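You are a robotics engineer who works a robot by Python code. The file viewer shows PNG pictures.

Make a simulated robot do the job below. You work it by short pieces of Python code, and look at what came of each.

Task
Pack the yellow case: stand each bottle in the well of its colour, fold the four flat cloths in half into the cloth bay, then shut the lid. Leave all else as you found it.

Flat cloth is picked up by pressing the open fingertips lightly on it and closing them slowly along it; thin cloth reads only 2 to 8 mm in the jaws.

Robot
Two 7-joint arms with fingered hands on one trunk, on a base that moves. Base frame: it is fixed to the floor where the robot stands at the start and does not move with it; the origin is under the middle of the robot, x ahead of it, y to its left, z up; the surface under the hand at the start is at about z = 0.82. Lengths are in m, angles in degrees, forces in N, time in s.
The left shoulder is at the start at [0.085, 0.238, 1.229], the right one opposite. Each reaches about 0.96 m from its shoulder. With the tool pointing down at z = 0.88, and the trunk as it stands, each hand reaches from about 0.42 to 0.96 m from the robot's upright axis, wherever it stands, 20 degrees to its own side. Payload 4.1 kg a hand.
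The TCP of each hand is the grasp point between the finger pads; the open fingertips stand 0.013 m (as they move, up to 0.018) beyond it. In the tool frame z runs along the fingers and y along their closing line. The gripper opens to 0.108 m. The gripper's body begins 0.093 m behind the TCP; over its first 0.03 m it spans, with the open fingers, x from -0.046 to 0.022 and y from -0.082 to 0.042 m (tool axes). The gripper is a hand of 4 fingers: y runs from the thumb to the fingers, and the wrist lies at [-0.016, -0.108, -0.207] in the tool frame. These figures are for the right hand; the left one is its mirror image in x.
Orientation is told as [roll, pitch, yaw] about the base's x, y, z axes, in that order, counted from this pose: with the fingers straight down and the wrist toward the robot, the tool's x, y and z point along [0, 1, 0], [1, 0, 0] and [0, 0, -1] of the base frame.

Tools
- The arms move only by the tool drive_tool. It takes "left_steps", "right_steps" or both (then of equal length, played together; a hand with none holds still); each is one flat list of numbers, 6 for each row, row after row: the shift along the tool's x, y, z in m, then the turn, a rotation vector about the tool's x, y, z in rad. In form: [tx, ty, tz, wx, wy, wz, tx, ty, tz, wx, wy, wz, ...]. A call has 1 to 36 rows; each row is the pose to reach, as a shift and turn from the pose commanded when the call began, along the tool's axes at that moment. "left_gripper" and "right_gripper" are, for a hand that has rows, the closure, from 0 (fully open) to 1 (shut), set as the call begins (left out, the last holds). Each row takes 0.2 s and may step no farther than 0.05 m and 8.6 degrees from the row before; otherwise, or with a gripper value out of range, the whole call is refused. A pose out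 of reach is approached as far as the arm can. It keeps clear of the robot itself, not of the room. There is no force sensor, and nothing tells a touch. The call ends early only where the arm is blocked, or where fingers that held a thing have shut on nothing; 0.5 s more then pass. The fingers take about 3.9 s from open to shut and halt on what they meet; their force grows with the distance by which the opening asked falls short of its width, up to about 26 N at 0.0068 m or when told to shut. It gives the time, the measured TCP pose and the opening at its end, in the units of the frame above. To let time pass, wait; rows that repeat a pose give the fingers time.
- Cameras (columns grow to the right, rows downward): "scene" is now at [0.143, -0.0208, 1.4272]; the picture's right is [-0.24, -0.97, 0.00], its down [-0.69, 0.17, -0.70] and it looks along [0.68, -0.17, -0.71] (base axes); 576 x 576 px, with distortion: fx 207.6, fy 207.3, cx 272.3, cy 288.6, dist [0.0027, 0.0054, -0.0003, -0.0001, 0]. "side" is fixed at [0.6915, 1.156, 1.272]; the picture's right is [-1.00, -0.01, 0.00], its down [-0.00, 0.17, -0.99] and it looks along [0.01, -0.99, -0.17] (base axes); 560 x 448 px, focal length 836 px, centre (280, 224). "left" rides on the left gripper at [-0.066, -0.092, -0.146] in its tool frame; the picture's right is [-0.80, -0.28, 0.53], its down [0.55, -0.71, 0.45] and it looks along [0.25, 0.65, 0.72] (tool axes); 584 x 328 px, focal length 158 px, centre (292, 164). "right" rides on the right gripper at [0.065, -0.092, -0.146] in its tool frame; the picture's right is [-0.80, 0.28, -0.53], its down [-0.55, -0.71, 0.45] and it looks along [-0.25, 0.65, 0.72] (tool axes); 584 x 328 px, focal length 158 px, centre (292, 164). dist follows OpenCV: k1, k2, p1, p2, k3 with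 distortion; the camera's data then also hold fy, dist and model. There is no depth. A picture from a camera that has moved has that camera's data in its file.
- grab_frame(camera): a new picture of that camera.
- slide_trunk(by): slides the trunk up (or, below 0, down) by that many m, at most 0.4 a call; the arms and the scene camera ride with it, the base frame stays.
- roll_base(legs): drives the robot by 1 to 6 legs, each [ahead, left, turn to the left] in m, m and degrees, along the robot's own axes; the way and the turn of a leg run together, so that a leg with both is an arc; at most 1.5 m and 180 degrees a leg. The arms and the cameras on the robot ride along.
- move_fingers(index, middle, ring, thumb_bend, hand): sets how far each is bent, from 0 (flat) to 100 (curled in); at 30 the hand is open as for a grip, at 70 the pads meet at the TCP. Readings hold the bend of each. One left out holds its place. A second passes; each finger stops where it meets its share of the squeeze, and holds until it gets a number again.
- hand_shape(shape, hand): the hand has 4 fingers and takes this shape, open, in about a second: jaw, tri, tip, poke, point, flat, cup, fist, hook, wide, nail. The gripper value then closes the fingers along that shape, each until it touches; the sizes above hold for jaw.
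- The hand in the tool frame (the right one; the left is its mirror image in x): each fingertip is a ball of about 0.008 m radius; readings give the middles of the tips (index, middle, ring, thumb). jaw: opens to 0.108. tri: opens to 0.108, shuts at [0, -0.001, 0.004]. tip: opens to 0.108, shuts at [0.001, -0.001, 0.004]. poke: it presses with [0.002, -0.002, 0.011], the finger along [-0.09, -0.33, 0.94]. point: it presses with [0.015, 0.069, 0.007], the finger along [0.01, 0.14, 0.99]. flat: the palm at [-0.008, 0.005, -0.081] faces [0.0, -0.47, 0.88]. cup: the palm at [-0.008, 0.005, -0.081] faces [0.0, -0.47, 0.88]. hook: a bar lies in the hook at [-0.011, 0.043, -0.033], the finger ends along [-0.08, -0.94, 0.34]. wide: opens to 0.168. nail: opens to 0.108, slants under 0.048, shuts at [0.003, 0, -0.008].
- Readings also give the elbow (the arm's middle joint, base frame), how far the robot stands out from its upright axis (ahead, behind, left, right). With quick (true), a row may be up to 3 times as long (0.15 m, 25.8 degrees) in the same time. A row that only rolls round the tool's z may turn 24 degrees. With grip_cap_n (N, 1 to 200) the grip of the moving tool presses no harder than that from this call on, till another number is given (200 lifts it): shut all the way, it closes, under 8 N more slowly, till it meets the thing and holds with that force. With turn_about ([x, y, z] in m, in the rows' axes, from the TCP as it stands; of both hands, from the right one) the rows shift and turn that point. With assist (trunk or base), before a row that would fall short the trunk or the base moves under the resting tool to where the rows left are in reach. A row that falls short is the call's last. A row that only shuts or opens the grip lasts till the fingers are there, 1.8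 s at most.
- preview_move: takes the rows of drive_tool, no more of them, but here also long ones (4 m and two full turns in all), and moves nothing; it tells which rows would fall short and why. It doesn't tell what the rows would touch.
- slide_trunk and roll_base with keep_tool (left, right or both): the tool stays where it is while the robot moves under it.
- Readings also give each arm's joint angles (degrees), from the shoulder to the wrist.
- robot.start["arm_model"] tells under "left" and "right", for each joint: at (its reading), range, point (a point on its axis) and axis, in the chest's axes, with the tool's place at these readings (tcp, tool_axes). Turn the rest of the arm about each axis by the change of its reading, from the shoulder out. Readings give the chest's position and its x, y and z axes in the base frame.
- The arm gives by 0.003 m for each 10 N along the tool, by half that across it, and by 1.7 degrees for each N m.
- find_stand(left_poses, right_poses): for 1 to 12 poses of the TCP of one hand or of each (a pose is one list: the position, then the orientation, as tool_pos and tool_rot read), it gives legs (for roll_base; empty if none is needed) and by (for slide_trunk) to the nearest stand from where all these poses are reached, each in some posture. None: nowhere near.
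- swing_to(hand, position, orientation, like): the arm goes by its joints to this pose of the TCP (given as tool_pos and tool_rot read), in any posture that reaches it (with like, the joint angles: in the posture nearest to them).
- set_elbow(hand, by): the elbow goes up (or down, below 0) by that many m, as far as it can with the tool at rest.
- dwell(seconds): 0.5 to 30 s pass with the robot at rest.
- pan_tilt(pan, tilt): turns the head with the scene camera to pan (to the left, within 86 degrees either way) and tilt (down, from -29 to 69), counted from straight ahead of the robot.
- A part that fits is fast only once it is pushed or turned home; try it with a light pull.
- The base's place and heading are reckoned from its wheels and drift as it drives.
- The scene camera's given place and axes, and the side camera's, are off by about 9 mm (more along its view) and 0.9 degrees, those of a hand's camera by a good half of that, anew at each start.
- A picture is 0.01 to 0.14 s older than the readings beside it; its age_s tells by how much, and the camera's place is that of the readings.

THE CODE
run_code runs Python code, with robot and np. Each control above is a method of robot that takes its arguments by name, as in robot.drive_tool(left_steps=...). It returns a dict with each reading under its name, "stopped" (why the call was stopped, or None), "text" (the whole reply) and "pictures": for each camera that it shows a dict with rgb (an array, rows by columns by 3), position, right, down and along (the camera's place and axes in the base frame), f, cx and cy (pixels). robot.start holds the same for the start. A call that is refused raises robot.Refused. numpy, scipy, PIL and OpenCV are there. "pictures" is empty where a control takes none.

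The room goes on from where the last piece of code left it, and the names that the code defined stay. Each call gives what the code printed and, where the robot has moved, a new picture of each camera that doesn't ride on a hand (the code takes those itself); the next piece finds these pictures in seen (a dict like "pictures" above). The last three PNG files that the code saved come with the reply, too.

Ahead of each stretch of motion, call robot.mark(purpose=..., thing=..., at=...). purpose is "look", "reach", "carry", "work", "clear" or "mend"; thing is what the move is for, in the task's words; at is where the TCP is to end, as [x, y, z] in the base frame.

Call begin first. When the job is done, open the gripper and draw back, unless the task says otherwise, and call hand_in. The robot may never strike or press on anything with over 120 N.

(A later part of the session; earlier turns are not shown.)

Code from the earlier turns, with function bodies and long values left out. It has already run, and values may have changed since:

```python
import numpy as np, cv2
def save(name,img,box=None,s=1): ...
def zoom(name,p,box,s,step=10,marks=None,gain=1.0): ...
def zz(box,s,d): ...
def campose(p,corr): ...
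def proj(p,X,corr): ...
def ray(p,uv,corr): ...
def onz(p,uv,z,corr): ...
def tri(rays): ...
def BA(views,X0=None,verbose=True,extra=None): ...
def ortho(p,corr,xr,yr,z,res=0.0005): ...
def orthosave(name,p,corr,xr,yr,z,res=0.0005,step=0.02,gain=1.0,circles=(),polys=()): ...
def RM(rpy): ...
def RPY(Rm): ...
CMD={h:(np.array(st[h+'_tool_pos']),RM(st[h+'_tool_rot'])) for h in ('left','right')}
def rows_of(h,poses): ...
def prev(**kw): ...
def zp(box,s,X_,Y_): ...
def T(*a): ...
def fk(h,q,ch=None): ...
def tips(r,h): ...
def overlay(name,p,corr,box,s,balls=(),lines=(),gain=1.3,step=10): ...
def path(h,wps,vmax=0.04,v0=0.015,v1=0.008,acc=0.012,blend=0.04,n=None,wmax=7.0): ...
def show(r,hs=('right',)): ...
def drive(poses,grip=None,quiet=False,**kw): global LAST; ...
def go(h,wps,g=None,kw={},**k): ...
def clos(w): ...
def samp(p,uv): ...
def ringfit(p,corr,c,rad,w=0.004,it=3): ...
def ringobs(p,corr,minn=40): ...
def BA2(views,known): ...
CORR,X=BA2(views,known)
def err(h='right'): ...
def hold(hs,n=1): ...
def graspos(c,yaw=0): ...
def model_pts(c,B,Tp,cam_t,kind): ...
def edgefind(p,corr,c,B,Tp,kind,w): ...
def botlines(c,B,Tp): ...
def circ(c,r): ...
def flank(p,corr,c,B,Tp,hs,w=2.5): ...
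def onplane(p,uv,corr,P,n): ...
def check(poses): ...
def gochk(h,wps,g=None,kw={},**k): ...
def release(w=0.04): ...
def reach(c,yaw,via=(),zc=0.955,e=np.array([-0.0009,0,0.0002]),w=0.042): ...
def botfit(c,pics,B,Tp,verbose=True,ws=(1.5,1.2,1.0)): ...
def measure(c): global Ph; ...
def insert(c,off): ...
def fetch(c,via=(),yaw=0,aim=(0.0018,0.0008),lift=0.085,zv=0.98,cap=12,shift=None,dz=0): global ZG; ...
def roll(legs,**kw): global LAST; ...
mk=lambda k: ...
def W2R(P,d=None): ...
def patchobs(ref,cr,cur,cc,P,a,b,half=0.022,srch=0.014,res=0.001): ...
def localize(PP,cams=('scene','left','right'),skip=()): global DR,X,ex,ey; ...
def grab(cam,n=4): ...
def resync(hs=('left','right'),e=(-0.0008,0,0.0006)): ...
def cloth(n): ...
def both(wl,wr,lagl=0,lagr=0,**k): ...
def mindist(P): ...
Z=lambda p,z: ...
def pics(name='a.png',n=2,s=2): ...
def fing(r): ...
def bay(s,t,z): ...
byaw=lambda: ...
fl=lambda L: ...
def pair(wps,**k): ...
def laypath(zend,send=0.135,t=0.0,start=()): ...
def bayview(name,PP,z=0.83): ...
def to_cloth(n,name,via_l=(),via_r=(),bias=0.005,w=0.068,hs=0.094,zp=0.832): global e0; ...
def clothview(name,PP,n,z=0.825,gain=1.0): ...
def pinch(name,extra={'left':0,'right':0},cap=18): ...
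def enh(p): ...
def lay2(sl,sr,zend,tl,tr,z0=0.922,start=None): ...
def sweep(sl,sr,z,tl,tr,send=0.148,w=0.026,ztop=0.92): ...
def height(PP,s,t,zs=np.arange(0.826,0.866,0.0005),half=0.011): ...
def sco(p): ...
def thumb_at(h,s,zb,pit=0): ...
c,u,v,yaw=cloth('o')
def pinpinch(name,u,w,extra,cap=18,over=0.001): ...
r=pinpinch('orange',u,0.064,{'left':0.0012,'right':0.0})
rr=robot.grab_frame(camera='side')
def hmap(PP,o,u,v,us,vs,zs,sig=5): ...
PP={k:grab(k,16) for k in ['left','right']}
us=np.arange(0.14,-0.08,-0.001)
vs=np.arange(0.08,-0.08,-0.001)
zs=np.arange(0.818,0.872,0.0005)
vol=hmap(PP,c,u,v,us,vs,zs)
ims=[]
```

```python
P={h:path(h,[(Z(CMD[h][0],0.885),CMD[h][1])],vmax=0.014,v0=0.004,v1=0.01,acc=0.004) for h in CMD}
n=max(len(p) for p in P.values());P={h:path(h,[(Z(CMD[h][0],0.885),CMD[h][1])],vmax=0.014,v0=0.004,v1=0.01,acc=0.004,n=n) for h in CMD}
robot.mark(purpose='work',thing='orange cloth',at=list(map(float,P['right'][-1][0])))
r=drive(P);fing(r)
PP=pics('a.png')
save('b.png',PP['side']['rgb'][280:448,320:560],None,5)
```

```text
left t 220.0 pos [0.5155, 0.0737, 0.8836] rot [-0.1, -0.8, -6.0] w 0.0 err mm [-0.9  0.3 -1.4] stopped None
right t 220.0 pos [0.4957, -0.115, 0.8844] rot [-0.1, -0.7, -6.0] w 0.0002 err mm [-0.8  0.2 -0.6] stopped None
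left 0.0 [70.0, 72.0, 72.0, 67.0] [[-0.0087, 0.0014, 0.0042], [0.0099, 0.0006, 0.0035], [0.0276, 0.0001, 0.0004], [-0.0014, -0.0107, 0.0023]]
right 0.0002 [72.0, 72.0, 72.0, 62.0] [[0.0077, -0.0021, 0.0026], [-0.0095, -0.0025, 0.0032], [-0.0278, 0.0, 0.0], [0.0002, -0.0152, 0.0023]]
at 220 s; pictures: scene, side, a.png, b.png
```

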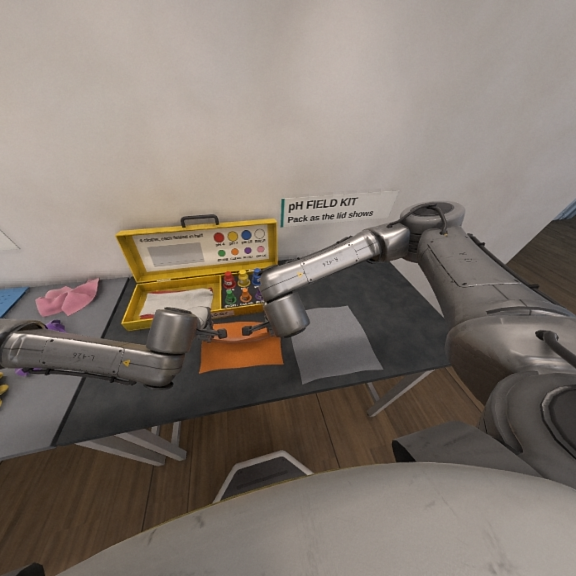

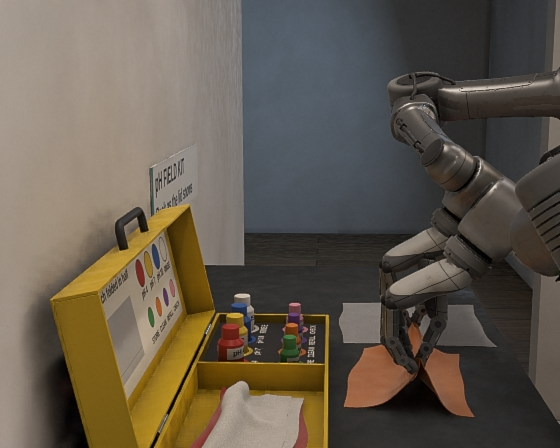

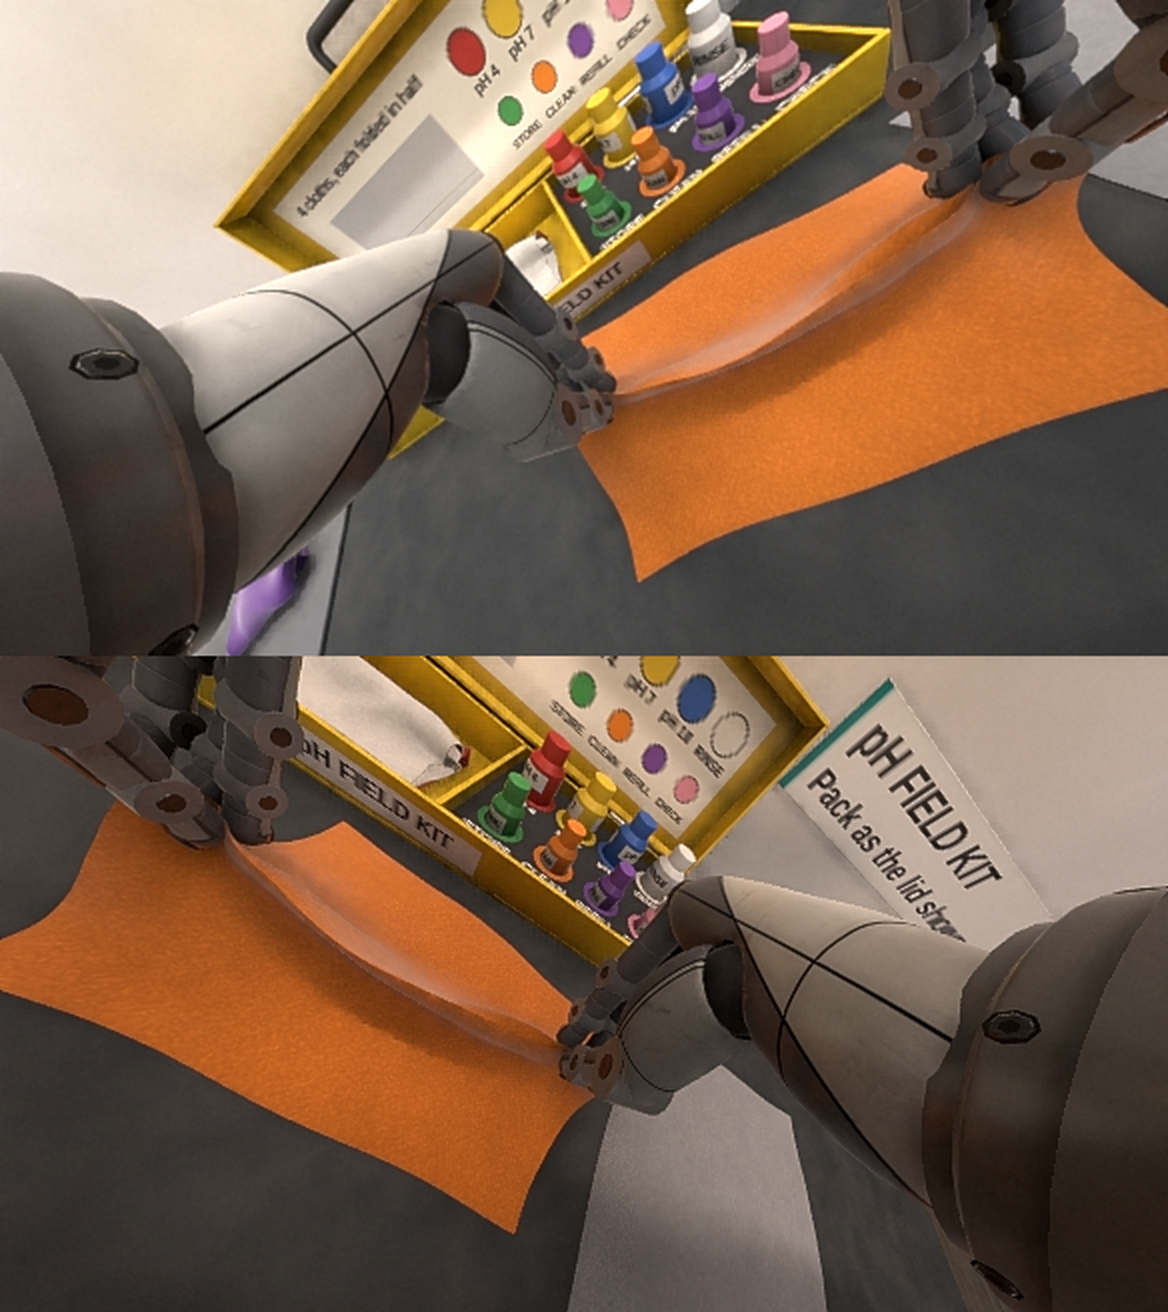

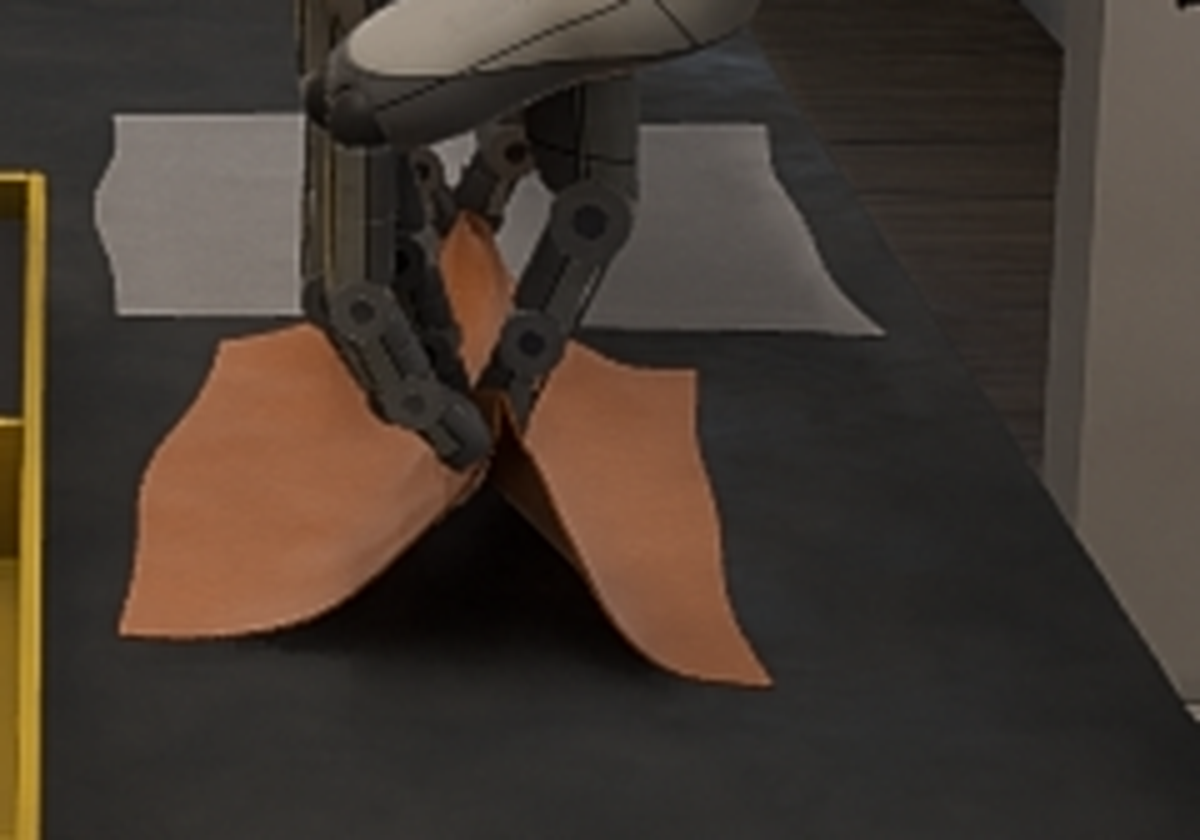

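```python
PP={k:grab(k,12) for k in ['left','right','side','scene']}
us=np.arange(0.08,-0.03,-0.0005);vs=np.arange(0.08,-0.08,-0.001);zs=np.arange(0.835,0.895,0.0005)
vol=hmap(PP,c,u,v,us,vs,zs,sig=4)
ims=[]
for j in (45,80,115):
    a=np.clip(vol[::-1,:,j],0,1)*255
    a=cv2.resize(a.astype(np.uint8),None,fx=3,fy=3,interpolation=cv2.INTER_NEAREST);a=np.dstack([a]*3).copy()
    for q in np.arange(-0.02,0.08,0.02): cv2.putText(a,'%.2f'%q,(int((0.08-q)*6000)-14,12),0,0.4,(0,255,255))
    for z in np.arange(0.84,0.89,0.01): cv2.putText(a,'%.3f'%z,(0,int((zs[-1]-z)*6000)+4),0,0.4,(0,255,0))
    ims.append(a)
save('a.png',np.vstack(ims))
save('b.png',np.vstack([np.clip(PP['left']['rgb'][70:220,290:540]*1.3,0,255),np.clip(PP['right']['rgb'][70:220,60:310]*1.4,0,255)]),None,5)
save('c.png',PP['side']['rgb'][310:420,360:470],None,10)
```

```text
at 220 s; pictures: a.png, b.png, c.png
```

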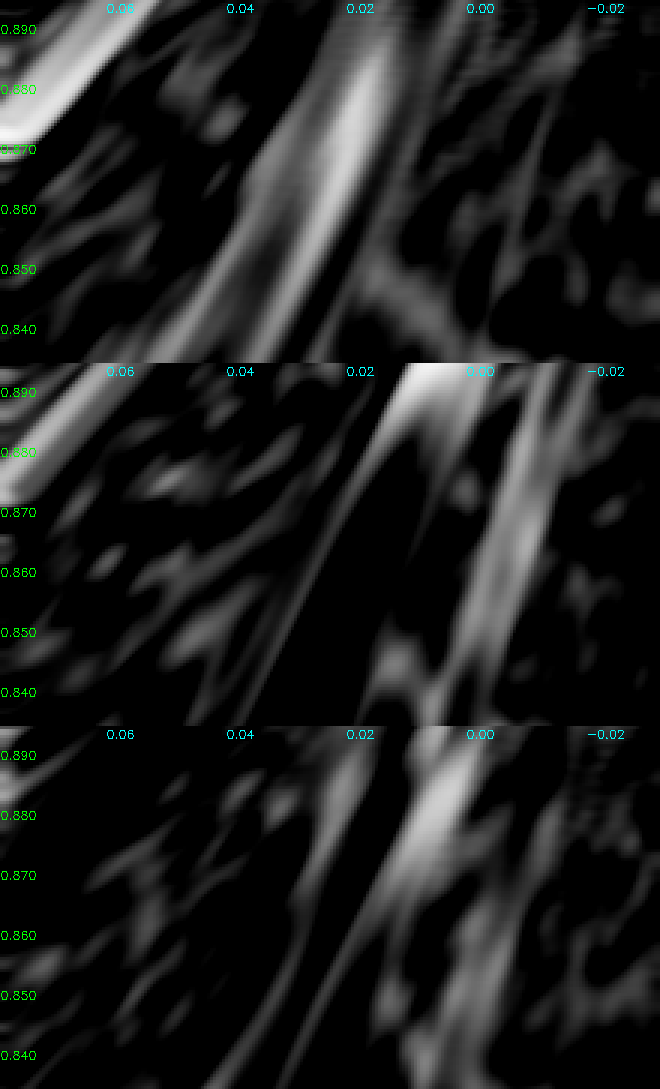

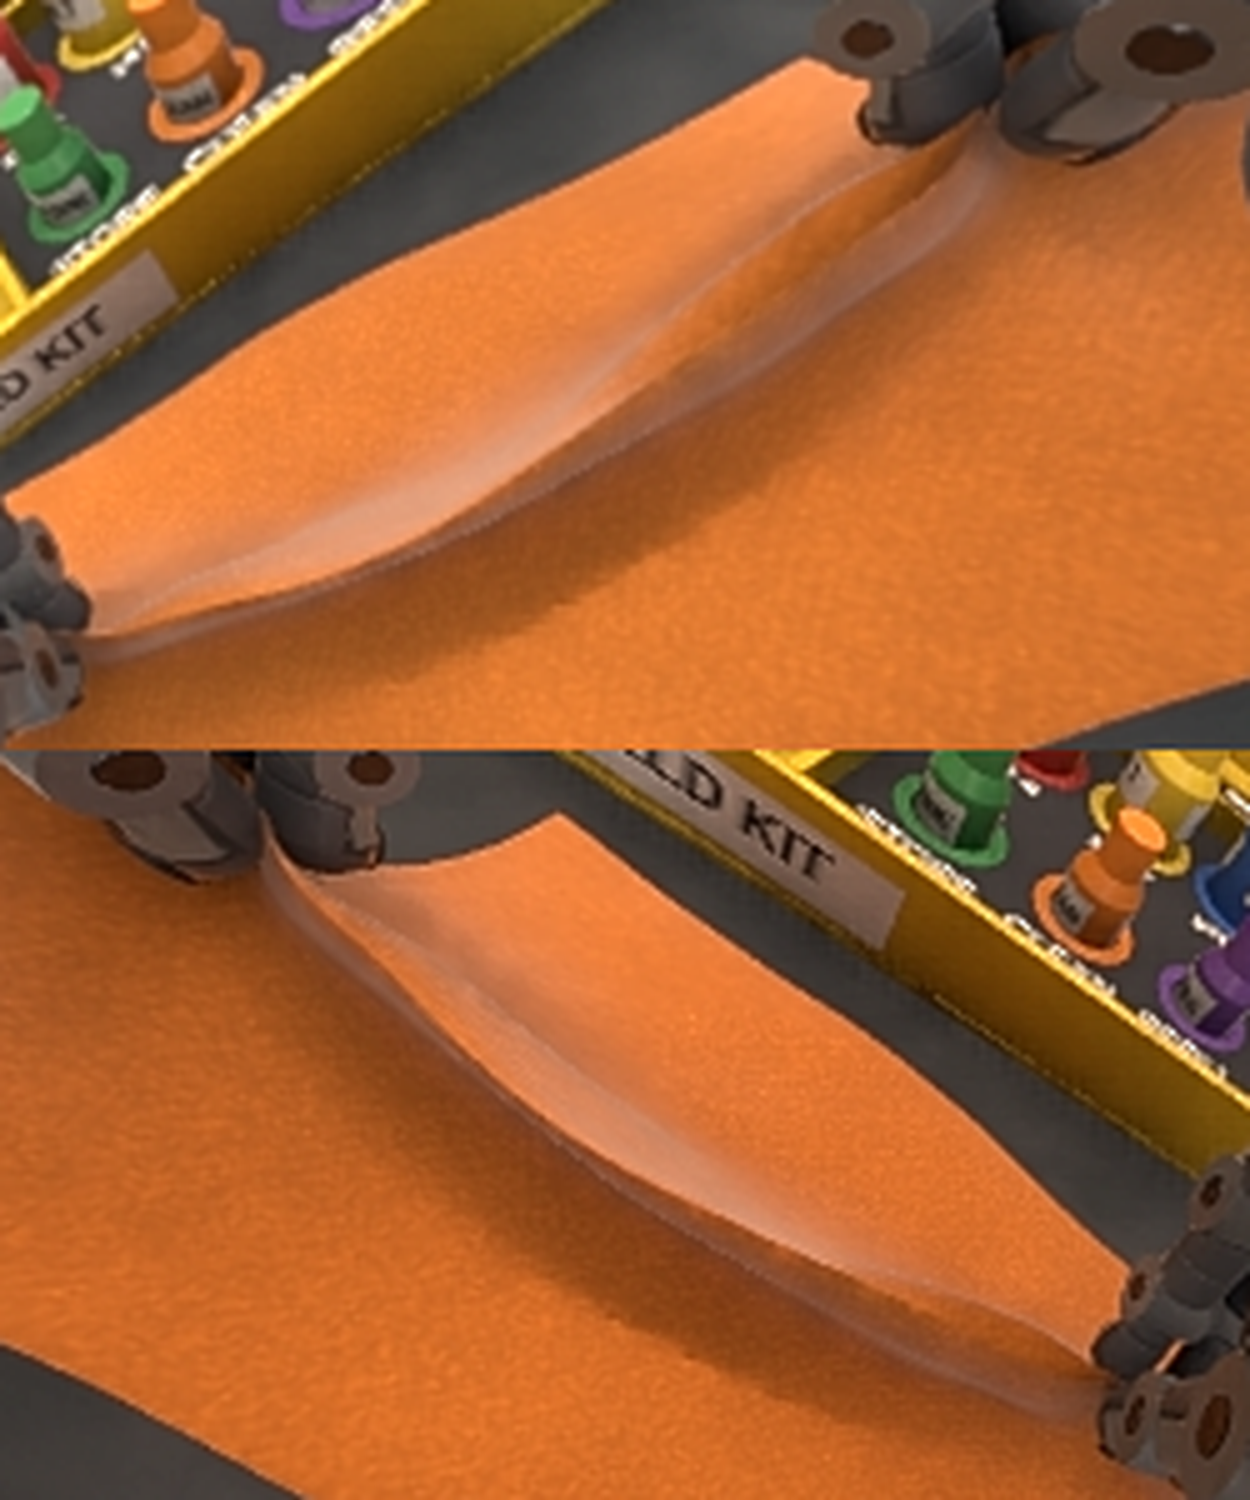

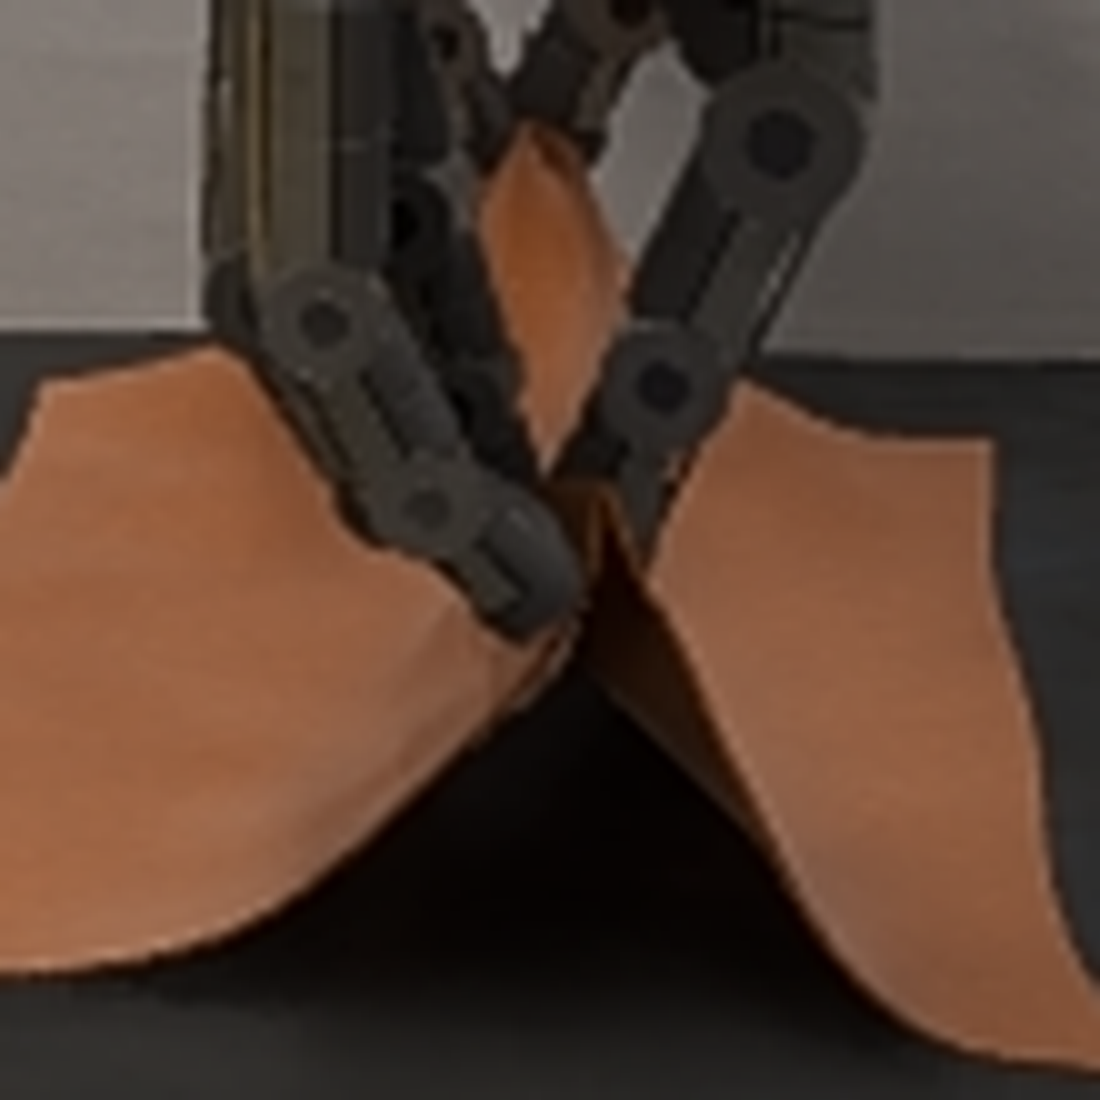

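```python
by=byaw()
m=(CMD['left'][0]+CMD['right'][0])/2
P=pair([(np.array([m[0]+0.012,m[1]+0.004,0.95]),[0,0,yaw],0.022),(np.array([0.56,m[1]+0.06,0.965]),[0,0,(yaw+by)/2],0.03),(bay(-0.05,0,0.963),[0,0,by],0.03)],v0=0.008,v1=0.008,acc=0.006,blend=0.035)
print(len(P['left']));assert check(P)
robot.mark(purpose='carry',thing='orange cloth',at=list(map(float,bay(0.135,-0.095,0.855))))
r=drive(P);fing(r)
PP=pics('a.png')
save('b.png',PP['side']['rgb'][250:448,200:440],None,5)
```

```text
13
left t 223.9 pos [0.5915, 0.2877, 0.9619] rot [0.0, -0.7, -3.9] w 0.0 err mm [-0.6  0.3 -1.1] stopped None
right t 223.9 pos [0.5794, 0.0986, 0.9628] rot [-0.2, -0.7, -3.6] w 0.0002 err mm [-0.6  0.5 -0.2] stopped None
left 0.0 [70.0, 72.0, 72.0, 67.0] [[-0.0087, 0.0014, 0.0042], [0.0099, 0.0006, 0.0035], [0.0276, 0.0001, 0.0004], [-0.0014, -0.0107, 0.0023]]
right 0.0002 [72.0, 72.0, 72.0, 62.0] [[0.0077, -0.0021, 0.0026], [-0.0095, -0.0025, 0.0032], [-0.0278, 0.0, 0.0], [0.0002, -0.0152, 0.0023]]
at 224 s; pictures: scene, side, a.png, b.png
```

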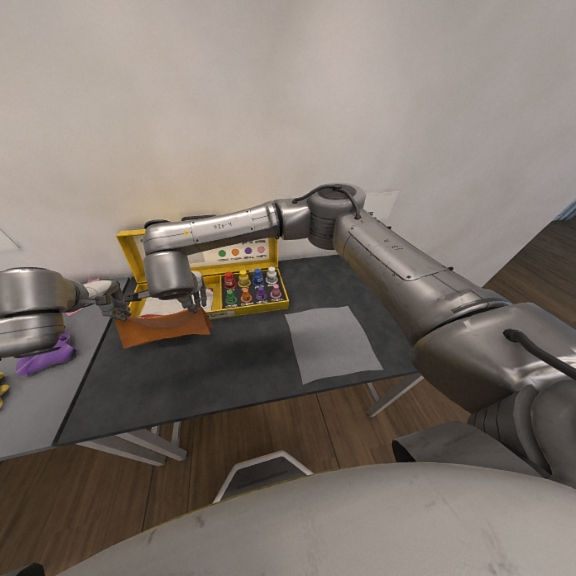

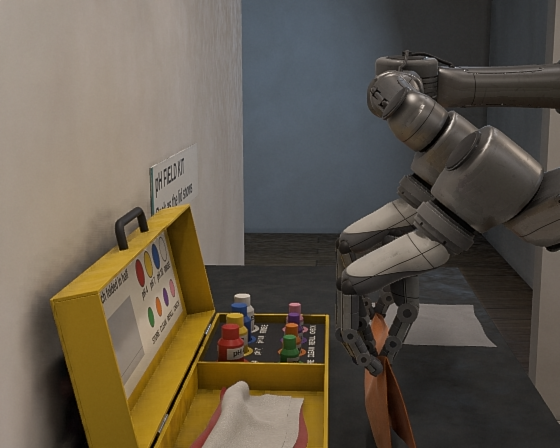

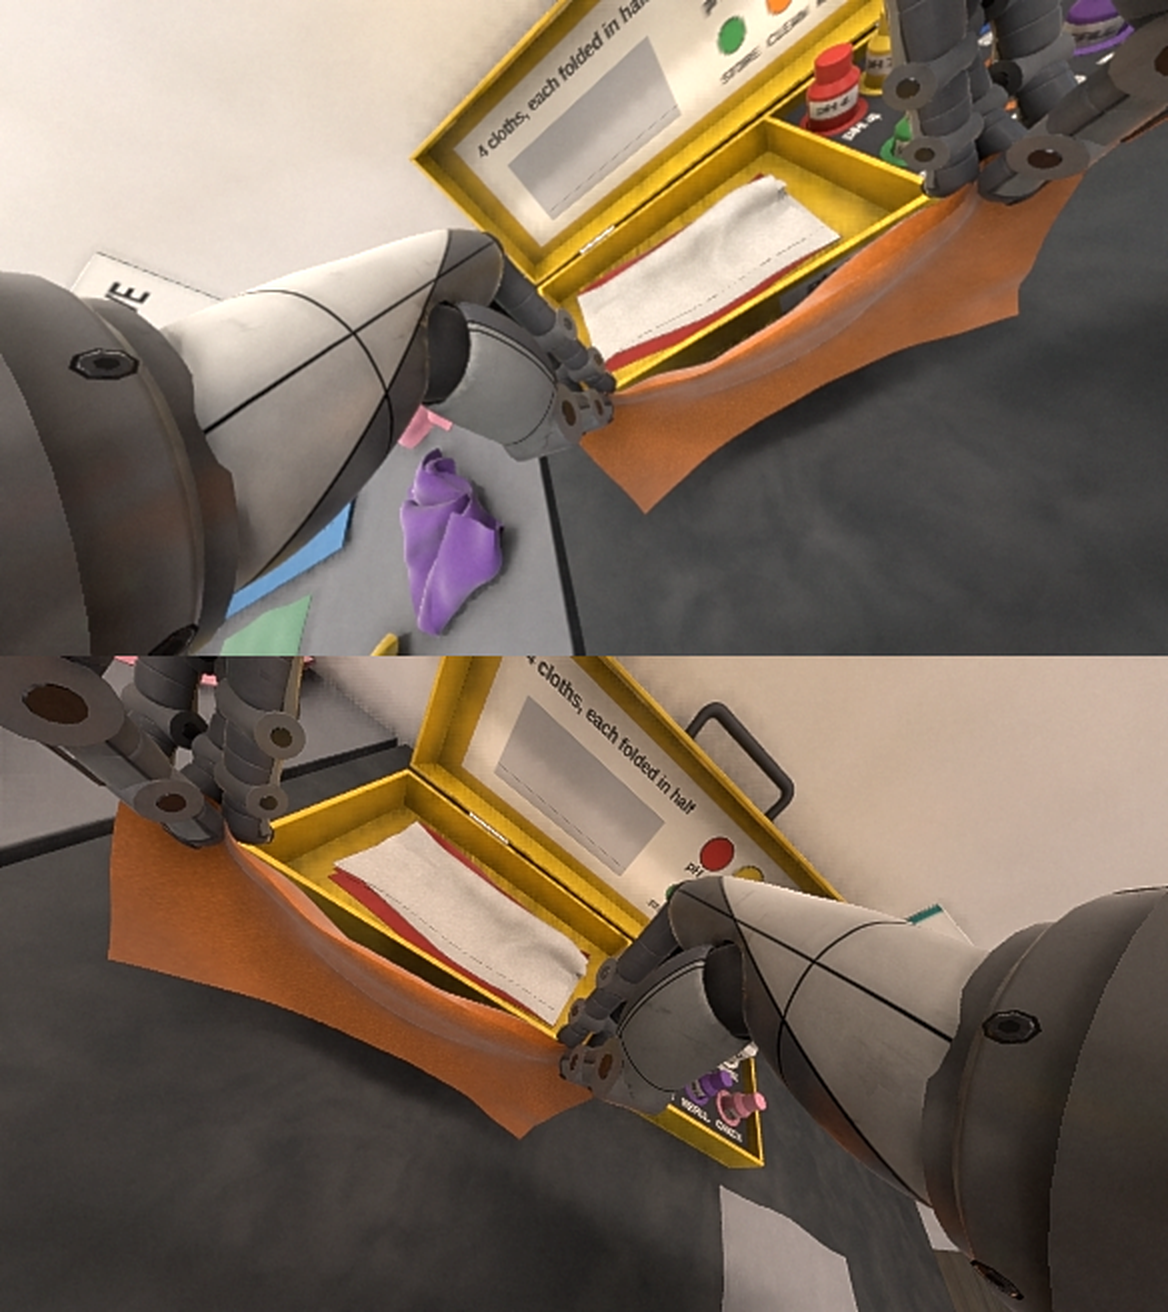

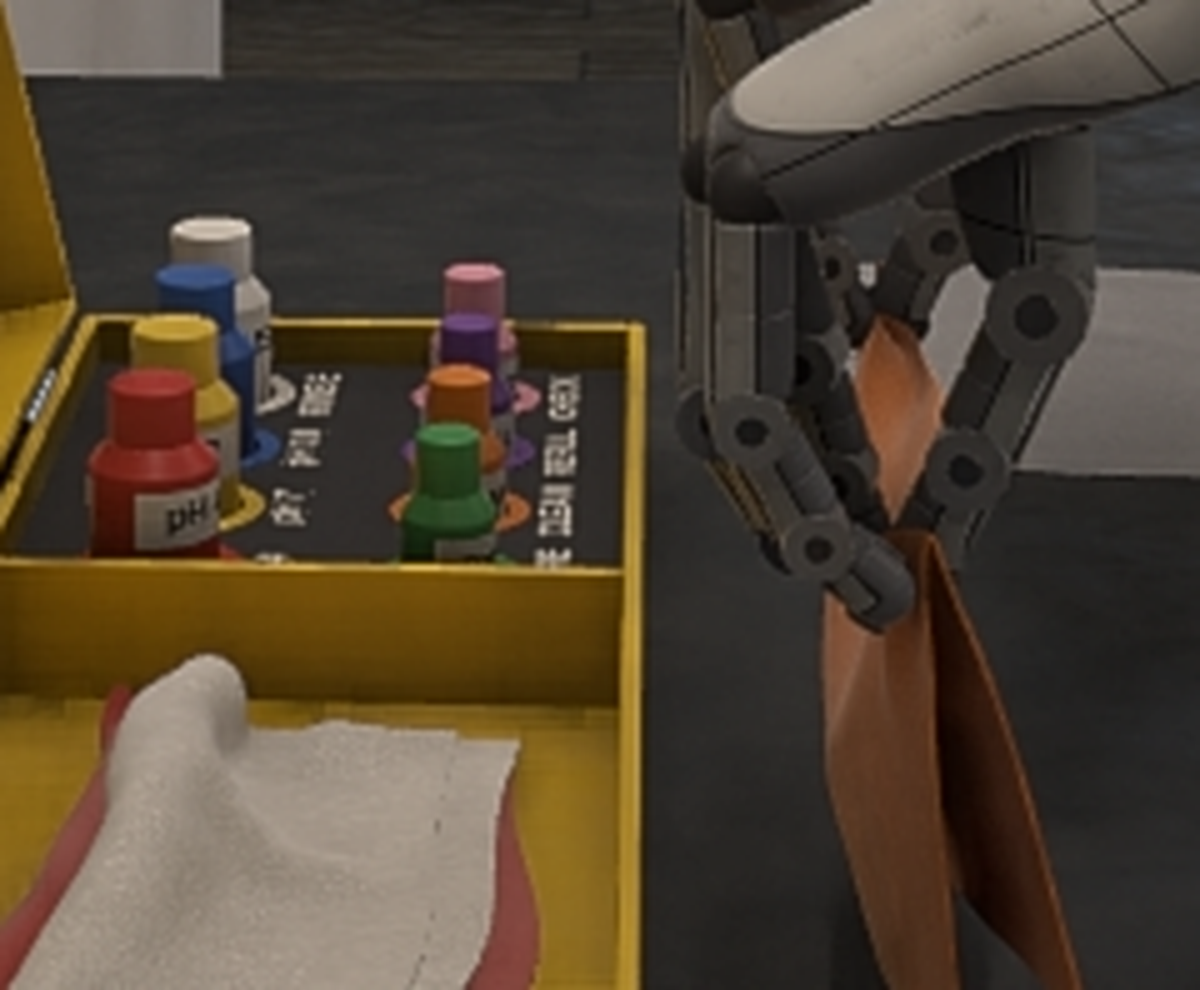

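```python
for nm,a,b in (('NL',(323.5,256.5),(54.5,151.5)),('NR',(509,157.5),(260.5,241))):
    try:
        q=tri([(PP['left'],a,CORR['left']),(PP['right'],b,CORR['right'])]);print(nm,q)
    except Exception as e: print(e)
for h in CMD: print(h,sco(CMD[h][0]))
save('c.png',PP['scene']['rgb'][270:370,90:230],None,8)
```

```text
too many values to unpack (expected 2)
too many values to unpack (expected 2)
left [-0.05    0.0948  0.963 ]
right [-0.05   -0.0948  0.963 ]
at 224 s; pictures: c.png
```

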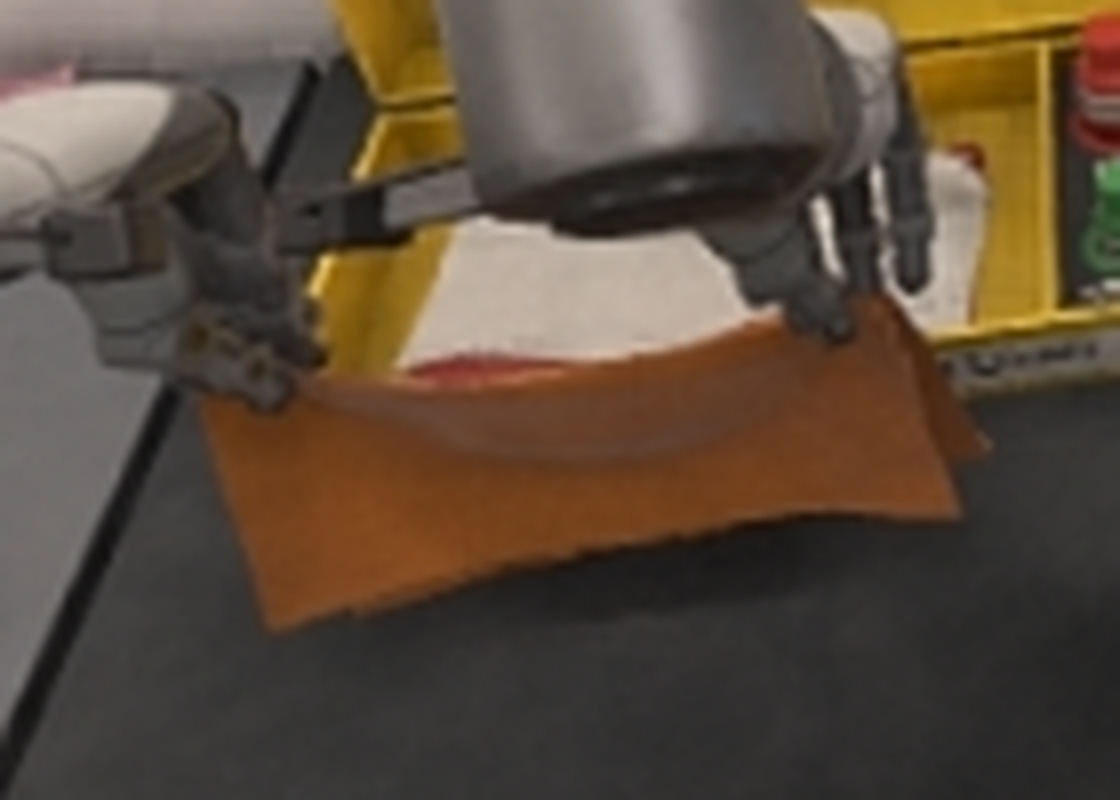

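```python
def tri2(PP,**obs): return tri([ray(PP[k],uv,CORR[k]) for k,uv in obs.items()])
for nm,a,b in (('NL',(323.5,256.5),(54.5,151.5)),('NR',(509,157.5),(260.5,241))):
    try: print(nm,sco(tri2(PP,left=a,right=b)))
    except Exception as e: print(e)
print('bump',sco(tri2(PP,left=(385,90),side=(242,381.5))))
```

```text
NL [-0.1001  0.1201  0.8763]
NR [-0.0837 -0.1204  0.852 ]
bump [ 0.1151 -0.1128  0.8544]
at 224 s; pictures: none, as the robot has not moved
```

```python
P=laypath(0.856,send=0.137,t=0.001)
print(len(P['left']));assert check(P)
robot.mark(purpose='carry',thing='orange cloth',at=list(map(float,P['right'][-1][0])))
r=drive(P);fing(r)
PP=pics('a.png');bayview('b.png',PP,0.836)
save('c.png',PP['side']['rgb'][300:448,160:360],None,6)
```

```text
19
left t 228.6 pos [0.7782, 0.276, 0.8547] rot [0.0, -0.7, -3.9] w 0.0 err mm [-0.6 -0.5 -1.3] stopped None
right t 228.6 pos [0.7659, 0.088, 0.8551] rot [-0.3, -0.6, -3.6] w 0.0002 err mm [-0.8  0.8 -0.9] stopped None
left 0.0 [70.0, 72.0, 72.0, 67.0] [[-0.0087, 0.0014, 0.0042], [0.0099, 0.0006, 0.0035], [0.0276, 0.0001, 0.0004], [-0.0014, -0.0107, 0.0023]]
right 0.0002 [72.0, 72.0, 72.0, 62.0] [[0.0077, -0.0021, 0.0026], [-0.0095, -0.0025, 0.0032], [-0.0278, 0.0, 0.0], [0.0002, -0.0152, 0.0023]]
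at 229 s; pictures: scene, side, a.png, b.png, c.png
```

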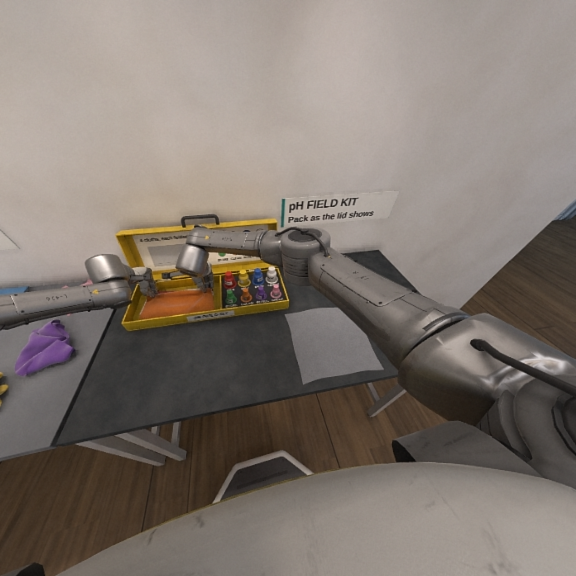

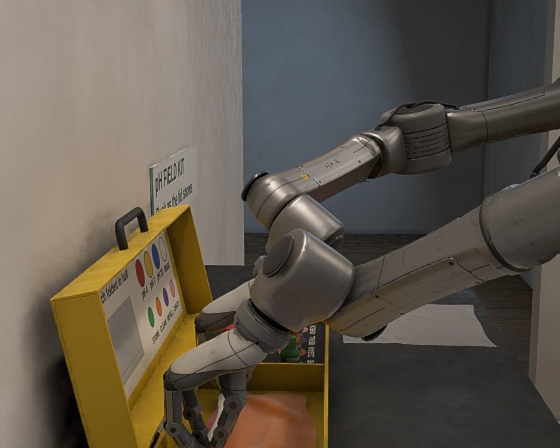

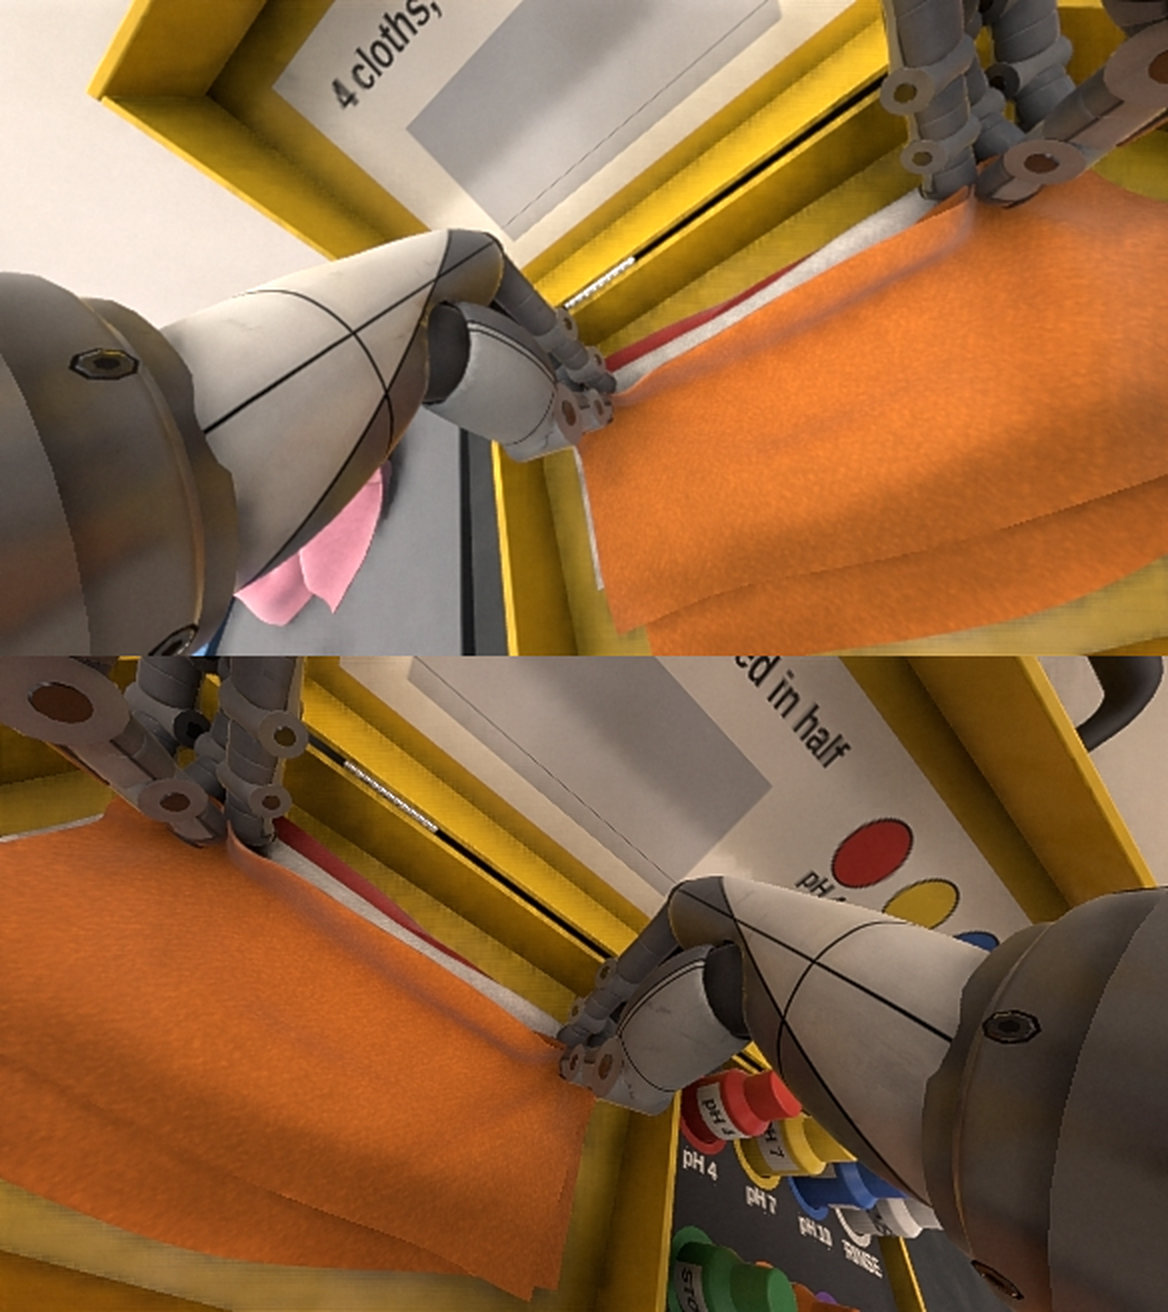

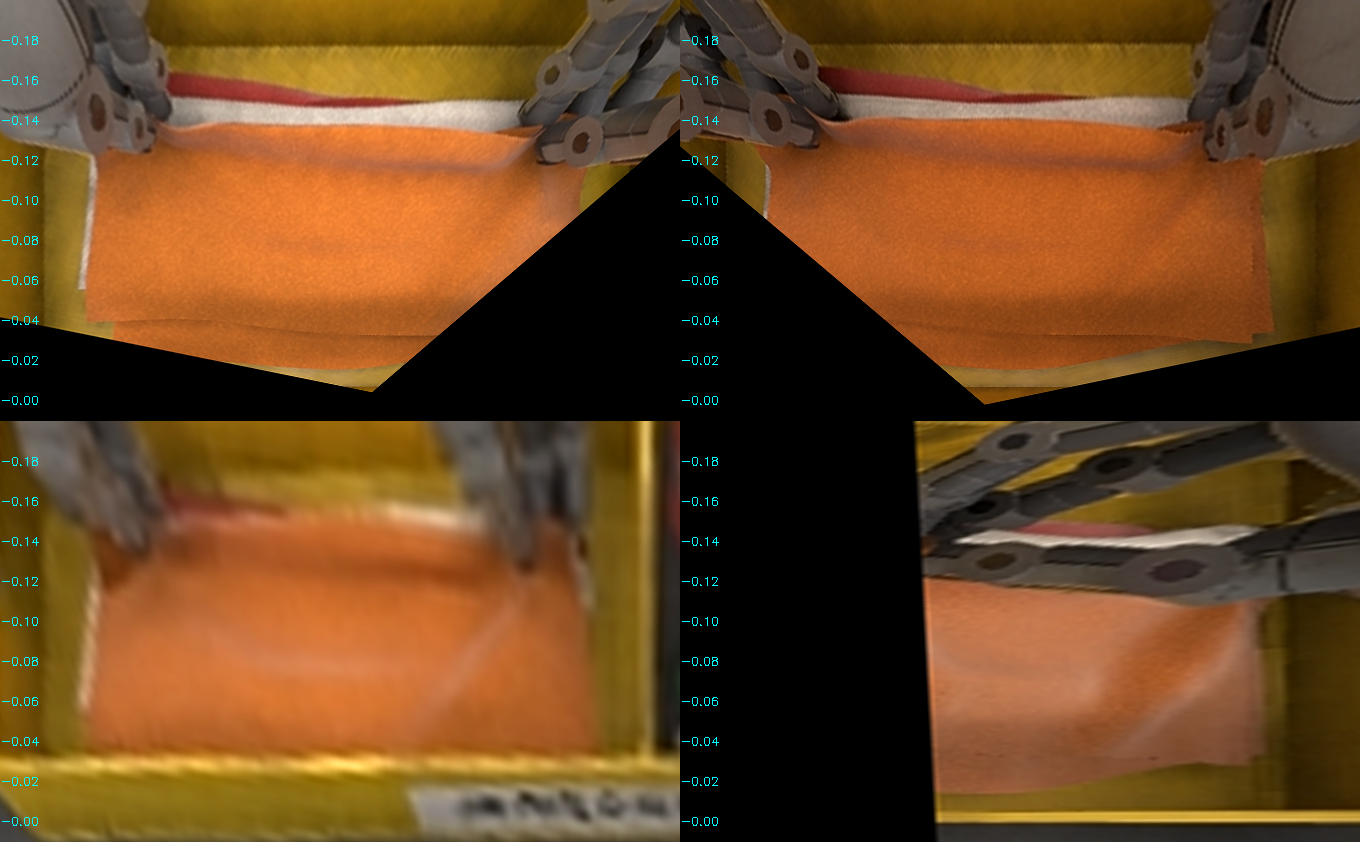

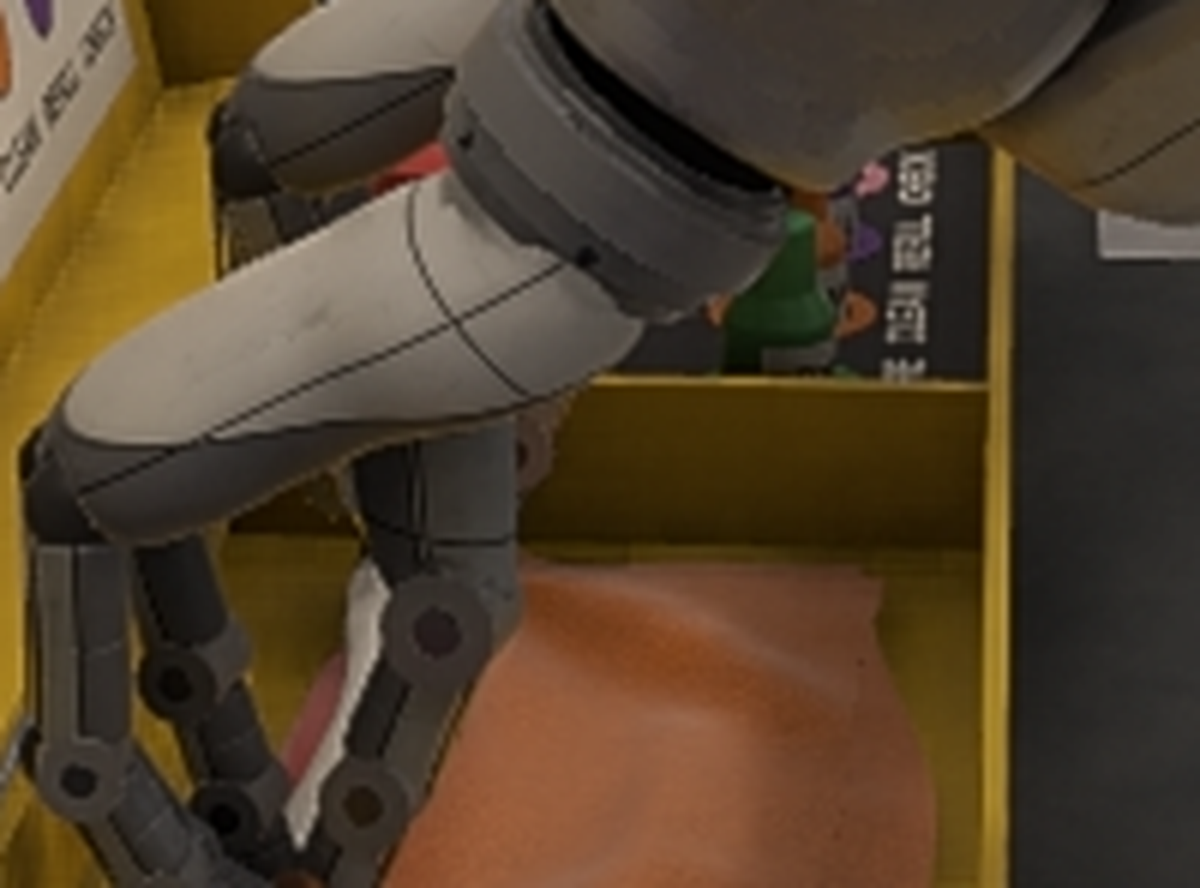

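```python
def sweep2(z,s0=0.137,w=0.019):
    ob=[0,-0.6,byaw()];wp={}
    for h in CMD:
        t=sco(CMD[h][0])[1]
        wp[h]=[(bay(s0+0.009,t,z+0.001),ob,0.0025),(bay(0.157,t,z+0.008),ob,0.006),(bay(0.159,t,z+0.03),ob,0.009),(bay(0.10,t,0.935),ob,0.025)]
    P=both(wp['left'],wp['right'],v0=0.001,v1=0.015,acc=0.004,blend=0.012);assert check(P);print(len(P['left']))
    return drive(P,{'left':clos(w),'right':clos(w)})
robot.mark(purpose='clear',thing='orange cloth',at=list(map(float,bay(0.10,-0.094,0.935))))
r=sweep2(0.856);fing(r)
PP=pics('a.png');bayview('b.png',PP,0.838)
save('c.png',PP['side']['rgb'][300:448,160:360],None,6)
```

```text
14
left t 231.9 pos [0.7409, 0.2789, 0.9338] rot [0.0, -0.9, -3.8] w 0.0202 err mm [-1.   0.1 -1.2] stopped None
right t 231.9 pos [0.7289, 0.0896, 0.9347] rot [-0.2, -0.8, -3.6] w 0.0215 err mm [-0.8  0.1 -0.3] stopped None
left 0.0202 [63.0, 63.0, 63.0, 63.0] [[-0.0084, 0.0174, 0.0038], [0.009, 0.0169, 0.0052], [0.0286, 0.0186, 0.0006], [0.0005, -0.018, 0.0034]]
right 0.0215 [63.0, 63.0, 63.0, 62.0] [[0.0089, 0.0174, 0.0039], [-0.0097, 0.0187, 0.0041], [-0.0278, 0.0183, -0.0003], [-0.0007, -0.019, 0.0027]]
at 232 s; pictures: scene, side, a.png, b.png, c.png
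```

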